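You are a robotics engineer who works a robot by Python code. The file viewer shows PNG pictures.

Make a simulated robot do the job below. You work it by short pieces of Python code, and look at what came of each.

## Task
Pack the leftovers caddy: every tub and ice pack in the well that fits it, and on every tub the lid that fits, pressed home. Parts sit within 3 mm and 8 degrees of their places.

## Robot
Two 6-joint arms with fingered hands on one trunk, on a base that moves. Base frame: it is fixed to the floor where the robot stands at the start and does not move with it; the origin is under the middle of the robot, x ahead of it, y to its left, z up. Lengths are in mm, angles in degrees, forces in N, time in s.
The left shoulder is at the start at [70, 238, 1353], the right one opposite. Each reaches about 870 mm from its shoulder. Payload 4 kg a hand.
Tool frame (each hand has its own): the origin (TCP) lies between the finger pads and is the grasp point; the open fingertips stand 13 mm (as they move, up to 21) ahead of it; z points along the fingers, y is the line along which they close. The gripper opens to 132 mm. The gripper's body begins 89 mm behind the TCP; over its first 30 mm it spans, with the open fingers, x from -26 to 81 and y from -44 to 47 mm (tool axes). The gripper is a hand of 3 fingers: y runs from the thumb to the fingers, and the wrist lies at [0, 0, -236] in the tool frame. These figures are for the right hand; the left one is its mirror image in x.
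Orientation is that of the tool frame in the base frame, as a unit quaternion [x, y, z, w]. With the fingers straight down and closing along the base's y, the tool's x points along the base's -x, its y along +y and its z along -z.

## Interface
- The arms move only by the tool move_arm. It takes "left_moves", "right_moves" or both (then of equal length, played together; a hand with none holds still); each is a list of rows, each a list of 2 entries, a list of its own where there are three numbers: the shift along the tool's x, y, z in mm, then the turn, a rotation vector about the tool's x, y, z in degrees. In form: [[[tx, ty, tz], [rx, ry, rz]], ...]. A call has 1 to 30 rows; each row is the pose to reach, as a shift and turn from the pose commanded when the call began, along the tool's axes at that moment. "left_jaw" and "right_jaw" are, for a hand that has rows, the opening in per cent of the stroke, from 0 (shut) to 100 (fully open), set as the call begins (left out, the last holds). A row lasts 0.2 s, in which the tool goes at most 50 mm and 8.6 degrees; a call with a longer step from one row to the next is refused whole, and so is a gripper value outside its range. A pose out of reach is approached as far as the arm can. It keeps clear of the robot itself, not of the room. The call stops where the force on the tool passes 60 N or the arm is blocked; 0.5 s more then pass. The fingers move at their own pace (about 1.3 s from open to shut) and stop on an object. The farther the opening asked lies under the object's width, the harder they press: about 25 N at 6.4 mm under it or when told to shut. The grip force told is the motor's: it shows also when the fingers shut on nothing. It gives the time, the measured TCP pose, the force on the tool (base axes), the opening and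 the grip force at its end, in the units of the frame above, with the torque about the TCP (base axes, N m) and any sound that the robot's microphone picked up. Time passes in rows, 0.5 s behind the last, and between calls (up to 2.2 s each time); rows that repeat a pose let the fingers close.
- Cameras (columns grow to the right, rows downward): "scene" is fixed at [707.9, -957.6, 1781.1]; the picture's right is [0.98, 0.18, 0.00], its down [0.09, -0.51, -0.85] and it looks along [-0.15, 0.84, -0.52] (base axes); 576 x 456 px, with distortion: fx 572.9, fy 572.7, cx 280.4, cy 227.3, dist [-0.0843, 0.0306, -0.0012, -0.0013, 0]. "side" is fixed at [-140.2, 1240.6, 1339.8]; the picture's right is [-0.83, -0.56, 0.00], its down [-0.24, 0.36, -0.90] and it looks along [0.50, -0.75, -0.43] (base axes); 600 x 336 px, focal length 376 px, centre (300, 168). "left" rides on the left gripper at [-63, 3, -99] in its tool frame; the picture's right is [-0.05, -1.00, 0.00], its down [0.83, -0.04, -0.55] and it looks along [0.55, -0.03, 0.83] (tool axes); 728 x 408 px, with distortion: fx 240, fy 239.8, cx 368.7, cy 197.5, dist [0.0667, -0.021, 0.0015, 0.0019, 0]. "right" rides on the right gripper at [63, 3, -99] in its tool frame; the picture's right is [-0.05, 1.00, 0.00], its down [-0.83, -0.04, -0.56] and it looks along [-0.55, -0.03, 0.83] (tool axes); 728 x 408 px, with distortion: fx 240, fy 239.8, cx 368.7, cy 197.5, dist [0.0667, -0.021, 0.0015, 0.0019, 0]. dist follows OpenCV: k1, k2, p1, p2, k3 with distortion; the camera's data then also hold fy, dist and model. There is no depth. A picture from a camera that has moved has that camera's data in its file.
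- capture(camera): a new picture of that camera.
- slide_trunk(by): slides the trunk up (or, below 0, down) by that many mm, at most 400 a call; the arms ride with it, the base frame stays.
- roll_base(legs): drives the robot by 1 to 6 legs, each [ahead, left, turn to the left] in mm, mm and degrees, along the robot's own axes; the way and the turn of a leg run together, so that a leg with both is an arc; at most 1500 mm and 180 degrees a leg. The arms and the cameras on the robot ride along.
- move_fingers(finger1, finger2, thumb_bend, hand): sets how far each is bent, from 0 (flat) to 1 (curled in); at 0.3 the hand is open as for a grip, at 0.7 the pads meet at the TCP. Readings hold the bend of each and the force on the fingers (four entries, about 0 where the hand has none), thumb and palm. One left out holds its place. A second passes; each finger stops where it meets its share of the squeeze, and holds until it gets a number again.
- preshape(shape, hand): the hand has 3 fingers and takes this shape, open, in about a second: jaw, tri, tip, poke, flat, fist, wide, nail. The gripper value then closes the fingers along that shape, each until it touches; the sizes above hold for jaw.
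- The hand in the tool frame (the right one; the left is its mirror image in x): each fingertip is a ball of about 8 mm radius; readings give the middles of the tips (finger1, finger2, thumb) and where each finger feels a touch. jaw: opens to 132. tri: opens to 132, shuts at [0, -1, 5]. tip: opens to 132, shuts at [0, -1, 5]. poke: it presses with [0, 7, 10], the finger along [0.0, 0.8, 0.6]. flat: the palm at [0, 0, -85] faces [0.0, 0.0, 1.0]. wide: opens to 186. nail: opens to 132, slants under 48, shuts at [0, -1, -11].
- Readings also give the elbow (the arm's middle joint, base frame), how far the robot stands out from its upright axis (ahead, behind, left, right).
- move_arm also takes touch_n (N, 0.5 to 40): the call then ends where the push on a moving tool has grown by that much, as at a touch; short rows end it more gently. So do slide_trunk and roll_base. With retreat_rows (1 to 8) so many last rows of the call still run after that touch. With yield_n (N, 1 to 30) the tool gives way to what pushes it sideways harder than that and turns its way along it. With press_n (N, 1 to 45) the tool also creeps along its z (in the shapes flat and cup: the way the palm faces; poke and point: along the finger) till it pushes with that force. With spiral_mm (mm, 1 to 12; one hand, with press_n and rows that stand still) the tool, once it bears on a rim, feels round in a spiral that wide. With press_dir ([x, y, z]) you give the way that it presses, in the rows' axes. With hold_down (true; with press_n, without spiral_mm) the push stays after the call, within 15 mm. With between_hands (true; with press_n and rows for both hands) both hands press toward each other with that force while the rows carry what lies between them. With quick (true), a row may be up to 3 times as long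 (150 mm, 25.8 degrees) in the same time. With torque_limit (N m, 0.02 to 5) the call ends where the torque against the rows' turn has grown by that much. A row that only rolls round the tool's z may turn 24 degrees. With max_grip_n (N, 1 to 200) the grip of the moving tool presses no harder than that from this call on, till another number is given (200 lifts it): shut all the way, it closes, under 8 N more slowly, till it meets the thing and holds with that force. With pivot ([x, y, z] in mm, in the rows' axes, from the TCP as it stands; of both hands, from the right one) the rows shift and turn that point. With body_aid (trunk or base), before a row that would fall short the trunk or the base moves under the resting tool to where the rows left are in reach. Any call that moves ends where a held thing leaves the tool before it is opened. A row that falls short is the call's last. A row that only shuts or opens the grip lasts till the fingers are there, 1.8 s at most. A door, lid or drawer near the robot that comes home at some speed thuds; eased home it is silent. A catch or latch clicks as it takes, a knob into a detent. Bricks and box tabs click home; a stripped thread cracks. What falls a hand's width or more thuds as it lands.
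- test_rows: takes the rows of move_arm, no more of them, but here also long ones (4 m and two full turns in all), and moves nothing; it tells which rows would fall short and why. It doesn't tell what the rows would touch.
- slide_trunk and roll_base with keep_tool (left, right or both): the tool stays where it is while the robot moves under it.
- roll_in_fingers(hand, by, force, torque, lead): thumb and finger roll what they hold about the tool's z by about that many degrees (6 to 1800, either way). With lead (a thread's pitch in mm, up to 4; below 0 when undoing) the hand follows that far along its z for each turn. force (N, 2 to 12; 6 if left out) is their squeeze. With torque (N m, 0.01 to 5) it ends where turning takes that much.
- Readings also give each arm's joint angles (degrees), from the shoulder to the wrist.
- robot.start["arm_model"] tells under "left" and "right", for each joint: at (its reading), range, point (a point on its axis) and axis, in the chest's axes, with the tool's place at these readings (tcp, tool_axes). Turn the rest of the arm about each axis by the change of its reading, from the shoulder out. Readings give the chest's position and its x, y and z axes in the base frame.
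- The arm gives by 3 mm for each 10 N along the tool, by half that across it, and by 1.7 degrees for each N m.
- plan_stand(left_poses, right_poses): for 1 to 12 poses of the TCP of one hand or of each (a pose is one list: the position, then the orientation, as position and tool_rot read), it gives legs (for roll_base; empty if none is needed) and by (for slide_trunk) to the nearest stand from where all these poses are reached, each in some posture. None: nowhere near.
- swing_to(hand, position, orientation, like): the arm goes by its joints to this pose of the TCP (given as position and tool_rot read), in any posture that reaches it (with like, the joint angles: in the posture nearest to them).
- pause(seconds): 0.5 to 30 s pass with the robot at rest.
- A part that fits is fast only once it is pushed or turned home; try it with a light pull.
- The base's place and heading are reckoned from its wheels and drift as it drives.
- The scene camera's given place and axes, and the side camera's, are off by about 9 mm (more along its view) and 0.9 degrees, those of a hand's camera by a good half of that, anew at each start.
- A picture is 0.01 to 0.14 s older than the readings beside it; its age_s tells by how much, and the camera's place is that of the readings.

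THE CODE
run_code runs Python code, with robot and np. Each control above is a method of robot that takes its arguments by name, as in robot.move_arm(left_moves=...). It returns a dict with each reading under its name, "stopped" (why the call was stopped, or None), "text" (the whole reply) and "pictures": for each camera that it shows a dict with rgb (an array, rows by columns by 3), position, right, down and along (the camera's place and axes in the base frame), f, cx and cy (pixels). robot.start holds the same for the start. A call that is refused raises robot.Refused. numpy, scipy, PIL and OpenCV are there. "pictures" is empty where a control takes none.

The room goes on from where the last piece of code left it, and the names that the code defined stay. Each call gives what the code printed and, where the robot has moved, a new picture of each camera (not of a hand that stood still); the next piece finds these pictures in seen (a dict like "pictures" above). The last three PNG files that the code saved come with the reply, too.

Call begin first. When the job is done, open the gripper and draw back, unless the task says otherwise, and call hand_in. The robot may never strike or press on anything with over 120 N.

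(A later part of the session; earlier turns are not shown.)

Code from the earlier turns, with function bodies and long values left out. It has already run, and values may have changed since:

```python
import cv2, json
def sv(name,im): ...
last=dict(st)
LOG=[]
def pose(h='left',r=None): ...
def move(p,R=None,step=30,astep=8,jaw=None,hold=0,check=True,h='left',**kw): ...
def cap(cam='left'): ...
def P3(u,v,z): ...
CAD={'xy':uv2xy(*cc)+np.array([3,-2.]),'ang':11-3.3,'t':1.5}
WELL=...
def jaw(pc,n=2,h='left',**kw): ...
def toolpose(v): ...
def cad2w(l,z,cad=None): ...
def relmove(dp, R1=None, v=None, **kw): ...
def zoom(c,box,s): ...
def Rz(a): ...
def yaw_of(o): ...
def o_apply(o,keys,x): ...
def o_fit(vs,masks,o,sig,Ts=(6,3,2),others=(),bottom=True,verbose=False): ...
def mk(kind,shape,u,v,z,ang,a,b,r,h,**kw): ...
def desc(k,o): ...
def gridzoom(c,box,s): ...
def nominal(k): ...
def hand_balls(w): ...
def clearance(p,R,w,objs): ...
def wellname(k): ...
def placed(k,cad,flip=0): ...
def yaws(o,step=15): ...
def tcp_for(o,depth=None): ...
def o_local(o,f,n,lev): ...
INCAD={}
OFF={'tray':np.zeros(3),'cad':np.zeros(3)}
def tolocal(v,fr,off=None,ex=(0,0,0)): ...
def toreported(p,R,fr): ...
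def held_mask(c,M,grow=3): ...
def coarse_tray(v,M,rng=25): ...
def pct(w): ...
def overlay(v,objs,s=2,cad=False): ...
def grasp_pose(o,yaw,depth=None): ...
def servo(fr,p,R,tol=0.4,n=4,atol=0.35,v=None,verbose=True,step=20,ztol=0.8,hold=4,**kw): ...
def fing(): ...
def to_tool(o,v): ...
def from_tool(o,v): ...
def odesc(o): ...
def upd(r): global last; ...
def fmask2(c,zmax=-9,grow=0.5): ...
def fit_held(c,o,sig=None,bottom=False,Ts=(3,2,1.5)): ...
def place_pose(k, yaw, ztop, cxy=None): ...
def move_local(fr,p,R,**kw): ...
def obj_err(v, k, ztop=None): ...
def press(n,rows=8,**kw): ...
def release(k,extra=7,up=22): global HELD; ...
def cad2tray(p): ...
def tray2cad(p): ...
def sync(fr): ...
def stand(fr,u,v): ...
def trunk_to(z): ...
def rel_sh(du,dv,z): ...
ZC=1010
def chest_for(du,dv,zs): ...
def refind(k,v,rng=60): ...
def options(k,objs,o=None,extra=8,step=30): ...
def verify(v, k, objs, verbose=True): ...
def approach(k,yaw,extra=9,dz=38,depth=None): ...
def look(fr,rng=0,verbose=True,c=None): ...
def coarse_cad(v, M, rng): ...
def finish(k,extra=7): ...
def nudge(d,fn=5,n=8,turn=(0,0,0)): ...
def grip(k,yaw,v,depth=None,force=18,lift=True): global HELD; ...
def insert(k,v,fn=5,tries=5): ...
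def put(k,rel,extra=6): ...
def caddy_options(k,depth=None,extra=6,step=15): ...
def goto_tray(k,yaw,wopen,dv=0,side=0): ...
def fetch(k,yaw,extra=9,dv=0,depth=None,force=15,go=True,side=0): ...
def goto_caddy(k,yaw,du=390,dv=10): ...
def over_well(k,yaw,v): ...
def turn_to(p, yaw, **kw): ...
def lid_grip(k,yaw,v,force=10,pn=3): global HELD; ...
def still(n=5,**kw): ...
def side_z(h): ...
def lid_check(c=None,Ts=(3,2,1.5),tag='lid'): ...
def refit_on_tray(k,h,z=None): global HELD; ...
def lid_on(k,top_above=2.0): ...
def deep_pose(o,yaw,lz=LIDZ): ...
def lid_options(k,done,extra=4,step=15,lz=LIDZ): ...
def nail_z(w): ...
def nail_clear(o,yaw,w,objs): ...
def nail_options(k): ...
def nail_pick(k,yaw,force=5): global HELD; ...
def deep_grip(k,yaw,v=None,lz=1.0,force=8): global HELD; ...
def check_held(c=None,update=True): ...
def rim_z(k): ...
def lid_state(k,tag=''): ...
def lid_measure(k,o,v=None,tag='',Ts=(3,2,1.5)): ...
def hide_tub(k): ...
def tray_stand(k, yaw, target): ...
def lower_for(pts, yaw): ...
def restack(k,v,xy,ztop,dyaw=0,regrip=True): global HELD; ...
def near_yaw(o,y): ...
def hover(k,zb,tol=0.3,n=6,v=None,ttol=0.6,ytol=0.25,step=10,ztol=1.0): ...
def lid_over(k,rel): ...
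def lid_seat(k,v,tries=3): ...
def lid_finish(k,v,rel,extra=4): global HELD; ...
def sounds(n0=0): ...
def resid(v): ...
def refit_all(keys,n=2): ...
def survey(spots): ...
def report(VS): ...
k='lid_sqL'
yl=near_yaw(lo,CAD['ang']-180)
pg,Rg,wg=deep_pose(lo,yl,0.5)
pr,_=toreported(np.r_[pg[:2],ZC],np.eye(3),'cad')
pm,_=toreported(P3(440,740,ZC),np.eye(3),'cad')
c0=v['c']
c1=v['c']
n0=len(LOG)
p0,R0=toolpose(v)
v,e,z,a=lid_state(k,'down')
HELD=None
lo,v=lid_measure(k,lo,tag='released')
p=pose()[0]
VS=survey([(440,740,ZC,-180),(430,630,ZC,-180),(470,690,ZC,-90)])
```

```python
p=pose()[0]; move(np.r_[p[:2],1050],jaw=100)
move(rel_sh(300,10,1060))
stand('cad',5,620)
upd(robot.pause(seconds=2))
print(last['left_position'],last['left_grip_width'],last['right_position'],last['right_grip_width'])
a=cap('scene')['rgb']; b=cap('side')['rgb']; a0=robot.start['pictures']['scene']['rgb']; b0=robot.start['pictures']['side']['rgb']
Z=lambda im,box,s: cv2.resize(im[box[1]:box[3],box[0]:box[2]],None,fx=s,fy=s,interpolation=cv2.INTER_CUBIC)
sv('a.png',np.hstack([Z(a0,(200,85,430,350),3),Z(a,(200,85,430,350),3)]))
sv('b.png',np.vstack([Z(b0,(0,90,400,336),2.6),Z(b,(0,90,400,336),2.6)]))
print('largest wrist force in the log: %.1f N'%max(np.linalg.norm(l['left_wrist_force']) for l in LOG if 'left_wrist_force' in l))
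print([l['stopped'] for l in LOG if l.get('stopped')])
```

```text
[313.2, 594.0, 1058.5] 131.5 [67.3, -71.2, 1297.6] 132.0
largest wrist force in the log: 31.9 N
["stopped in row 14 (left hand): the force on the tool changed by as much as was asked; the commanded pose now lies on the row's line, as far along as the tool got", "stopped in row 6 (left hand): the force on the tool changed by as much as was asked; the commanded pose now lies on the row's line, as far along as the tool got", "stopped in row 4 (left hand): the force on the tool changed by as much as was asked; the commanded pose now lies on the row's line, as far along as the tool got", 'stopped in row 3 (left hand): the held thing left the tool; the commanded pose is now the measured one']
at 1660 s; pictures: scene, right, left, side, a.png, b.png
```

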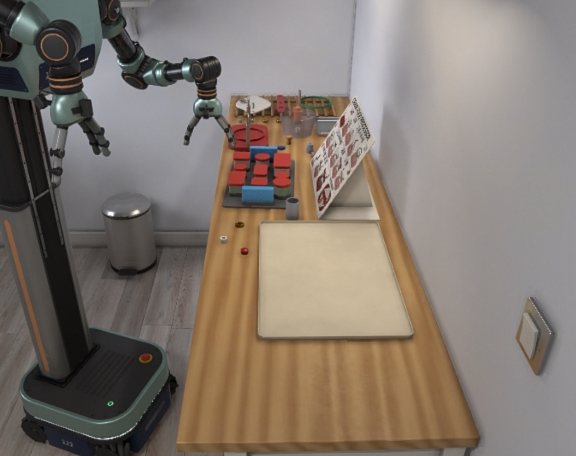

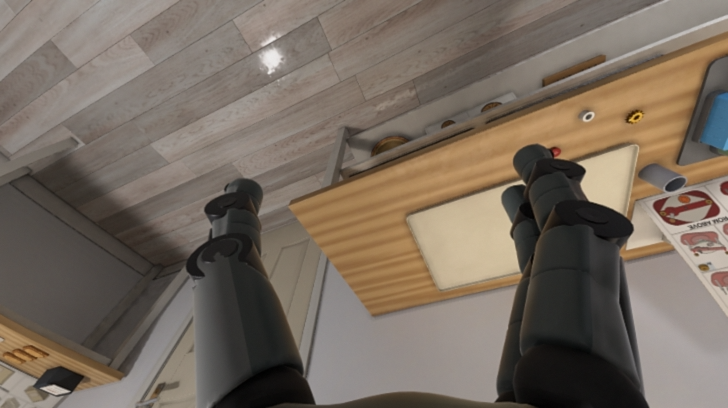

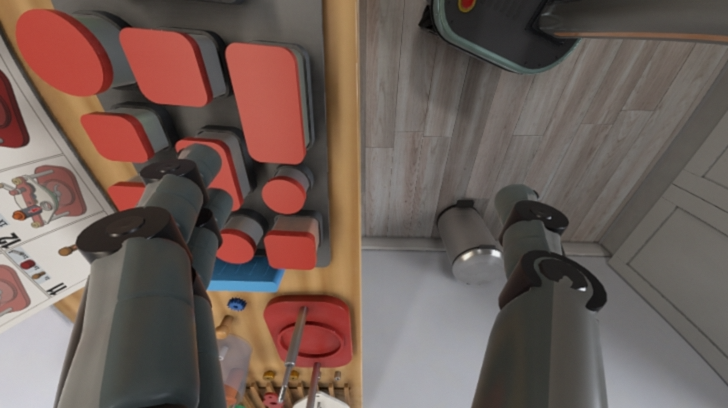

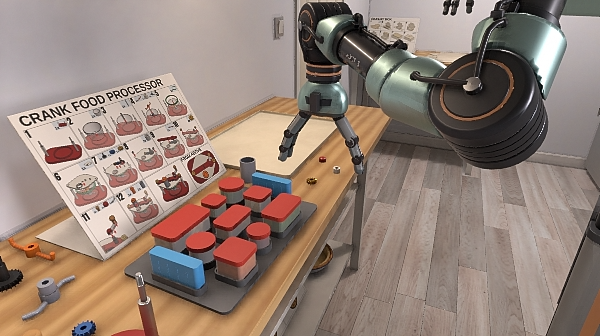

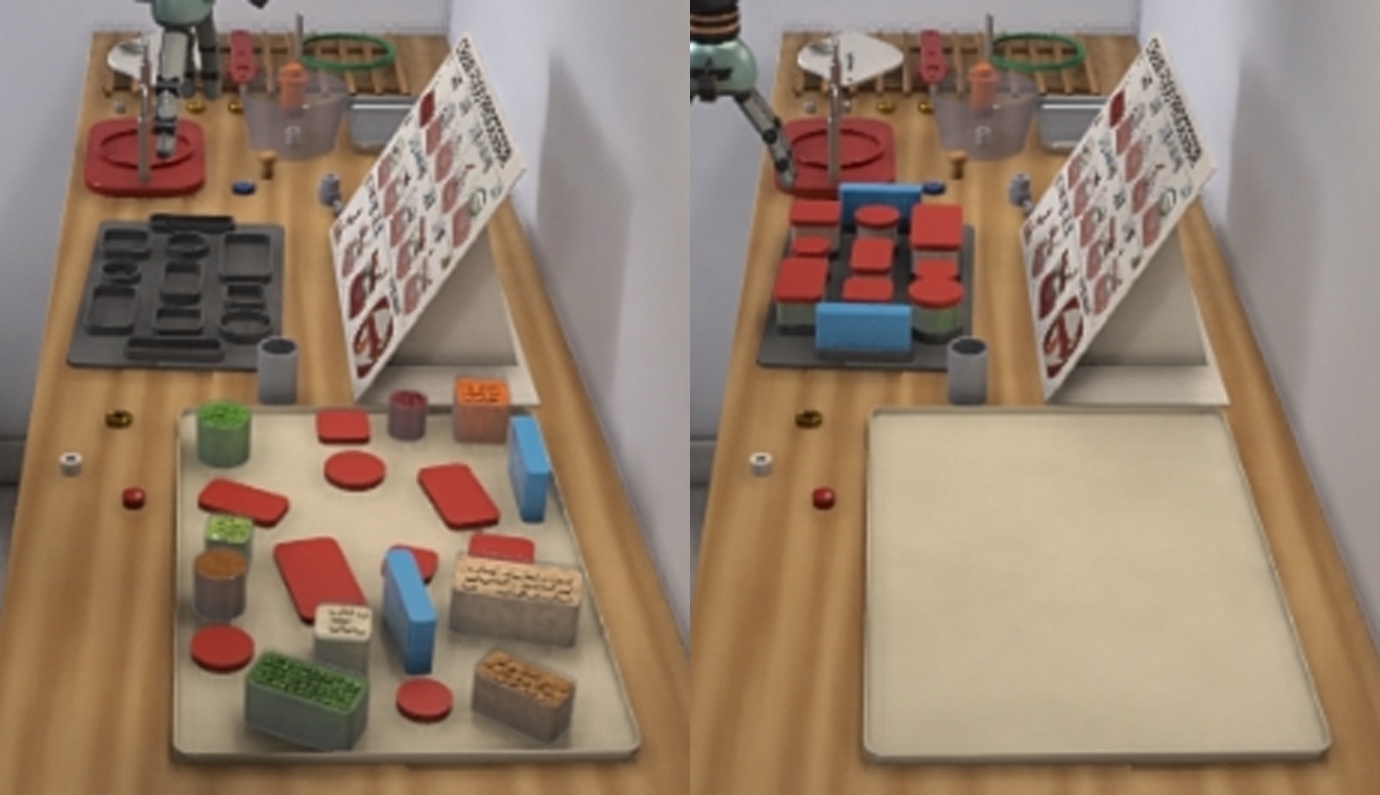

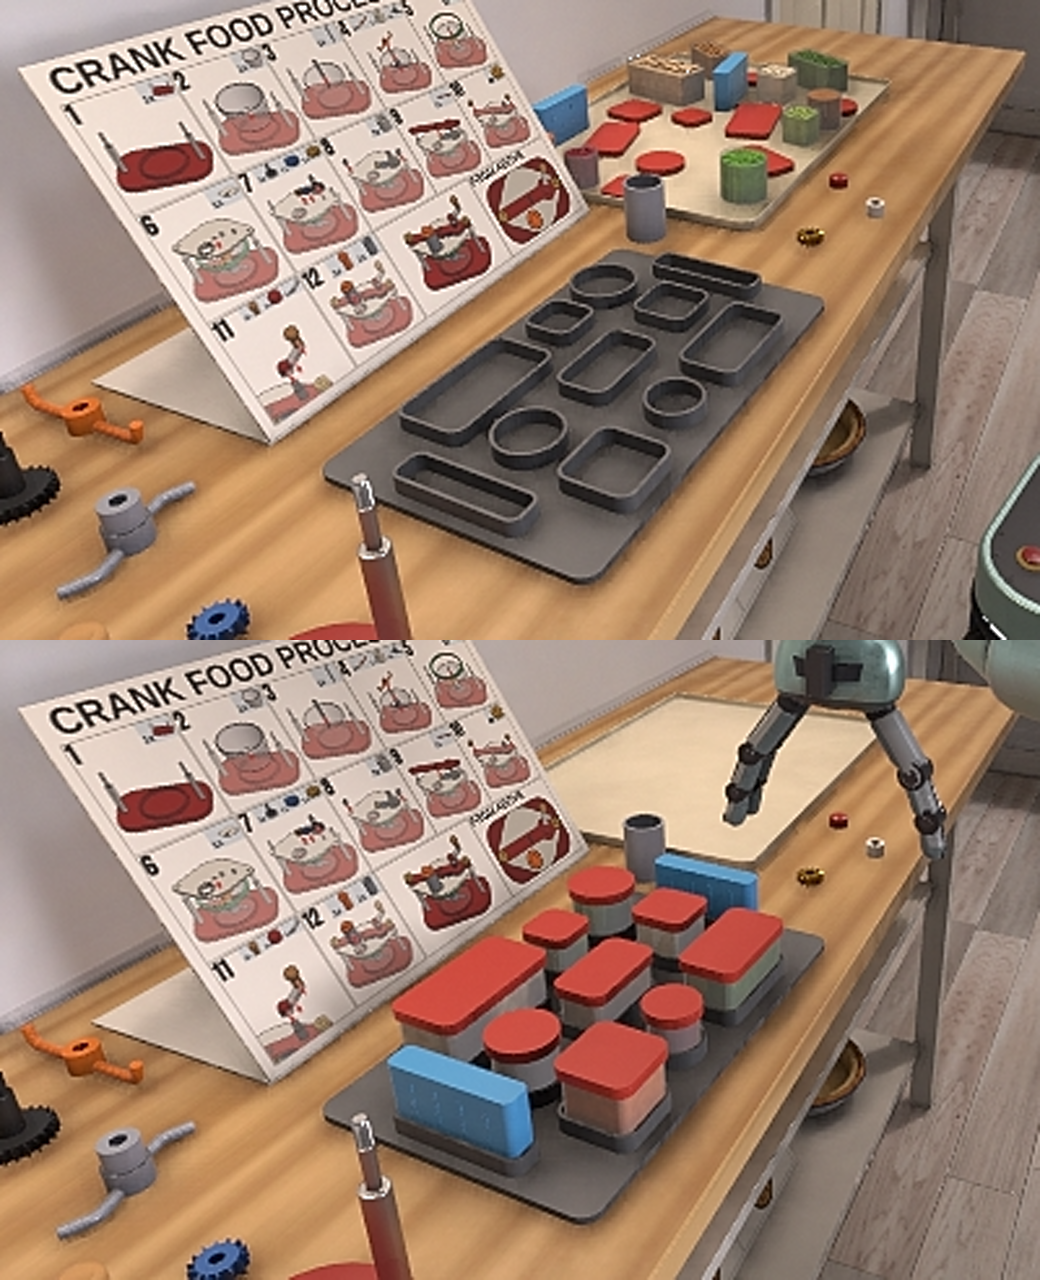

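Request:
hand_in()

```text
Handed in.
```

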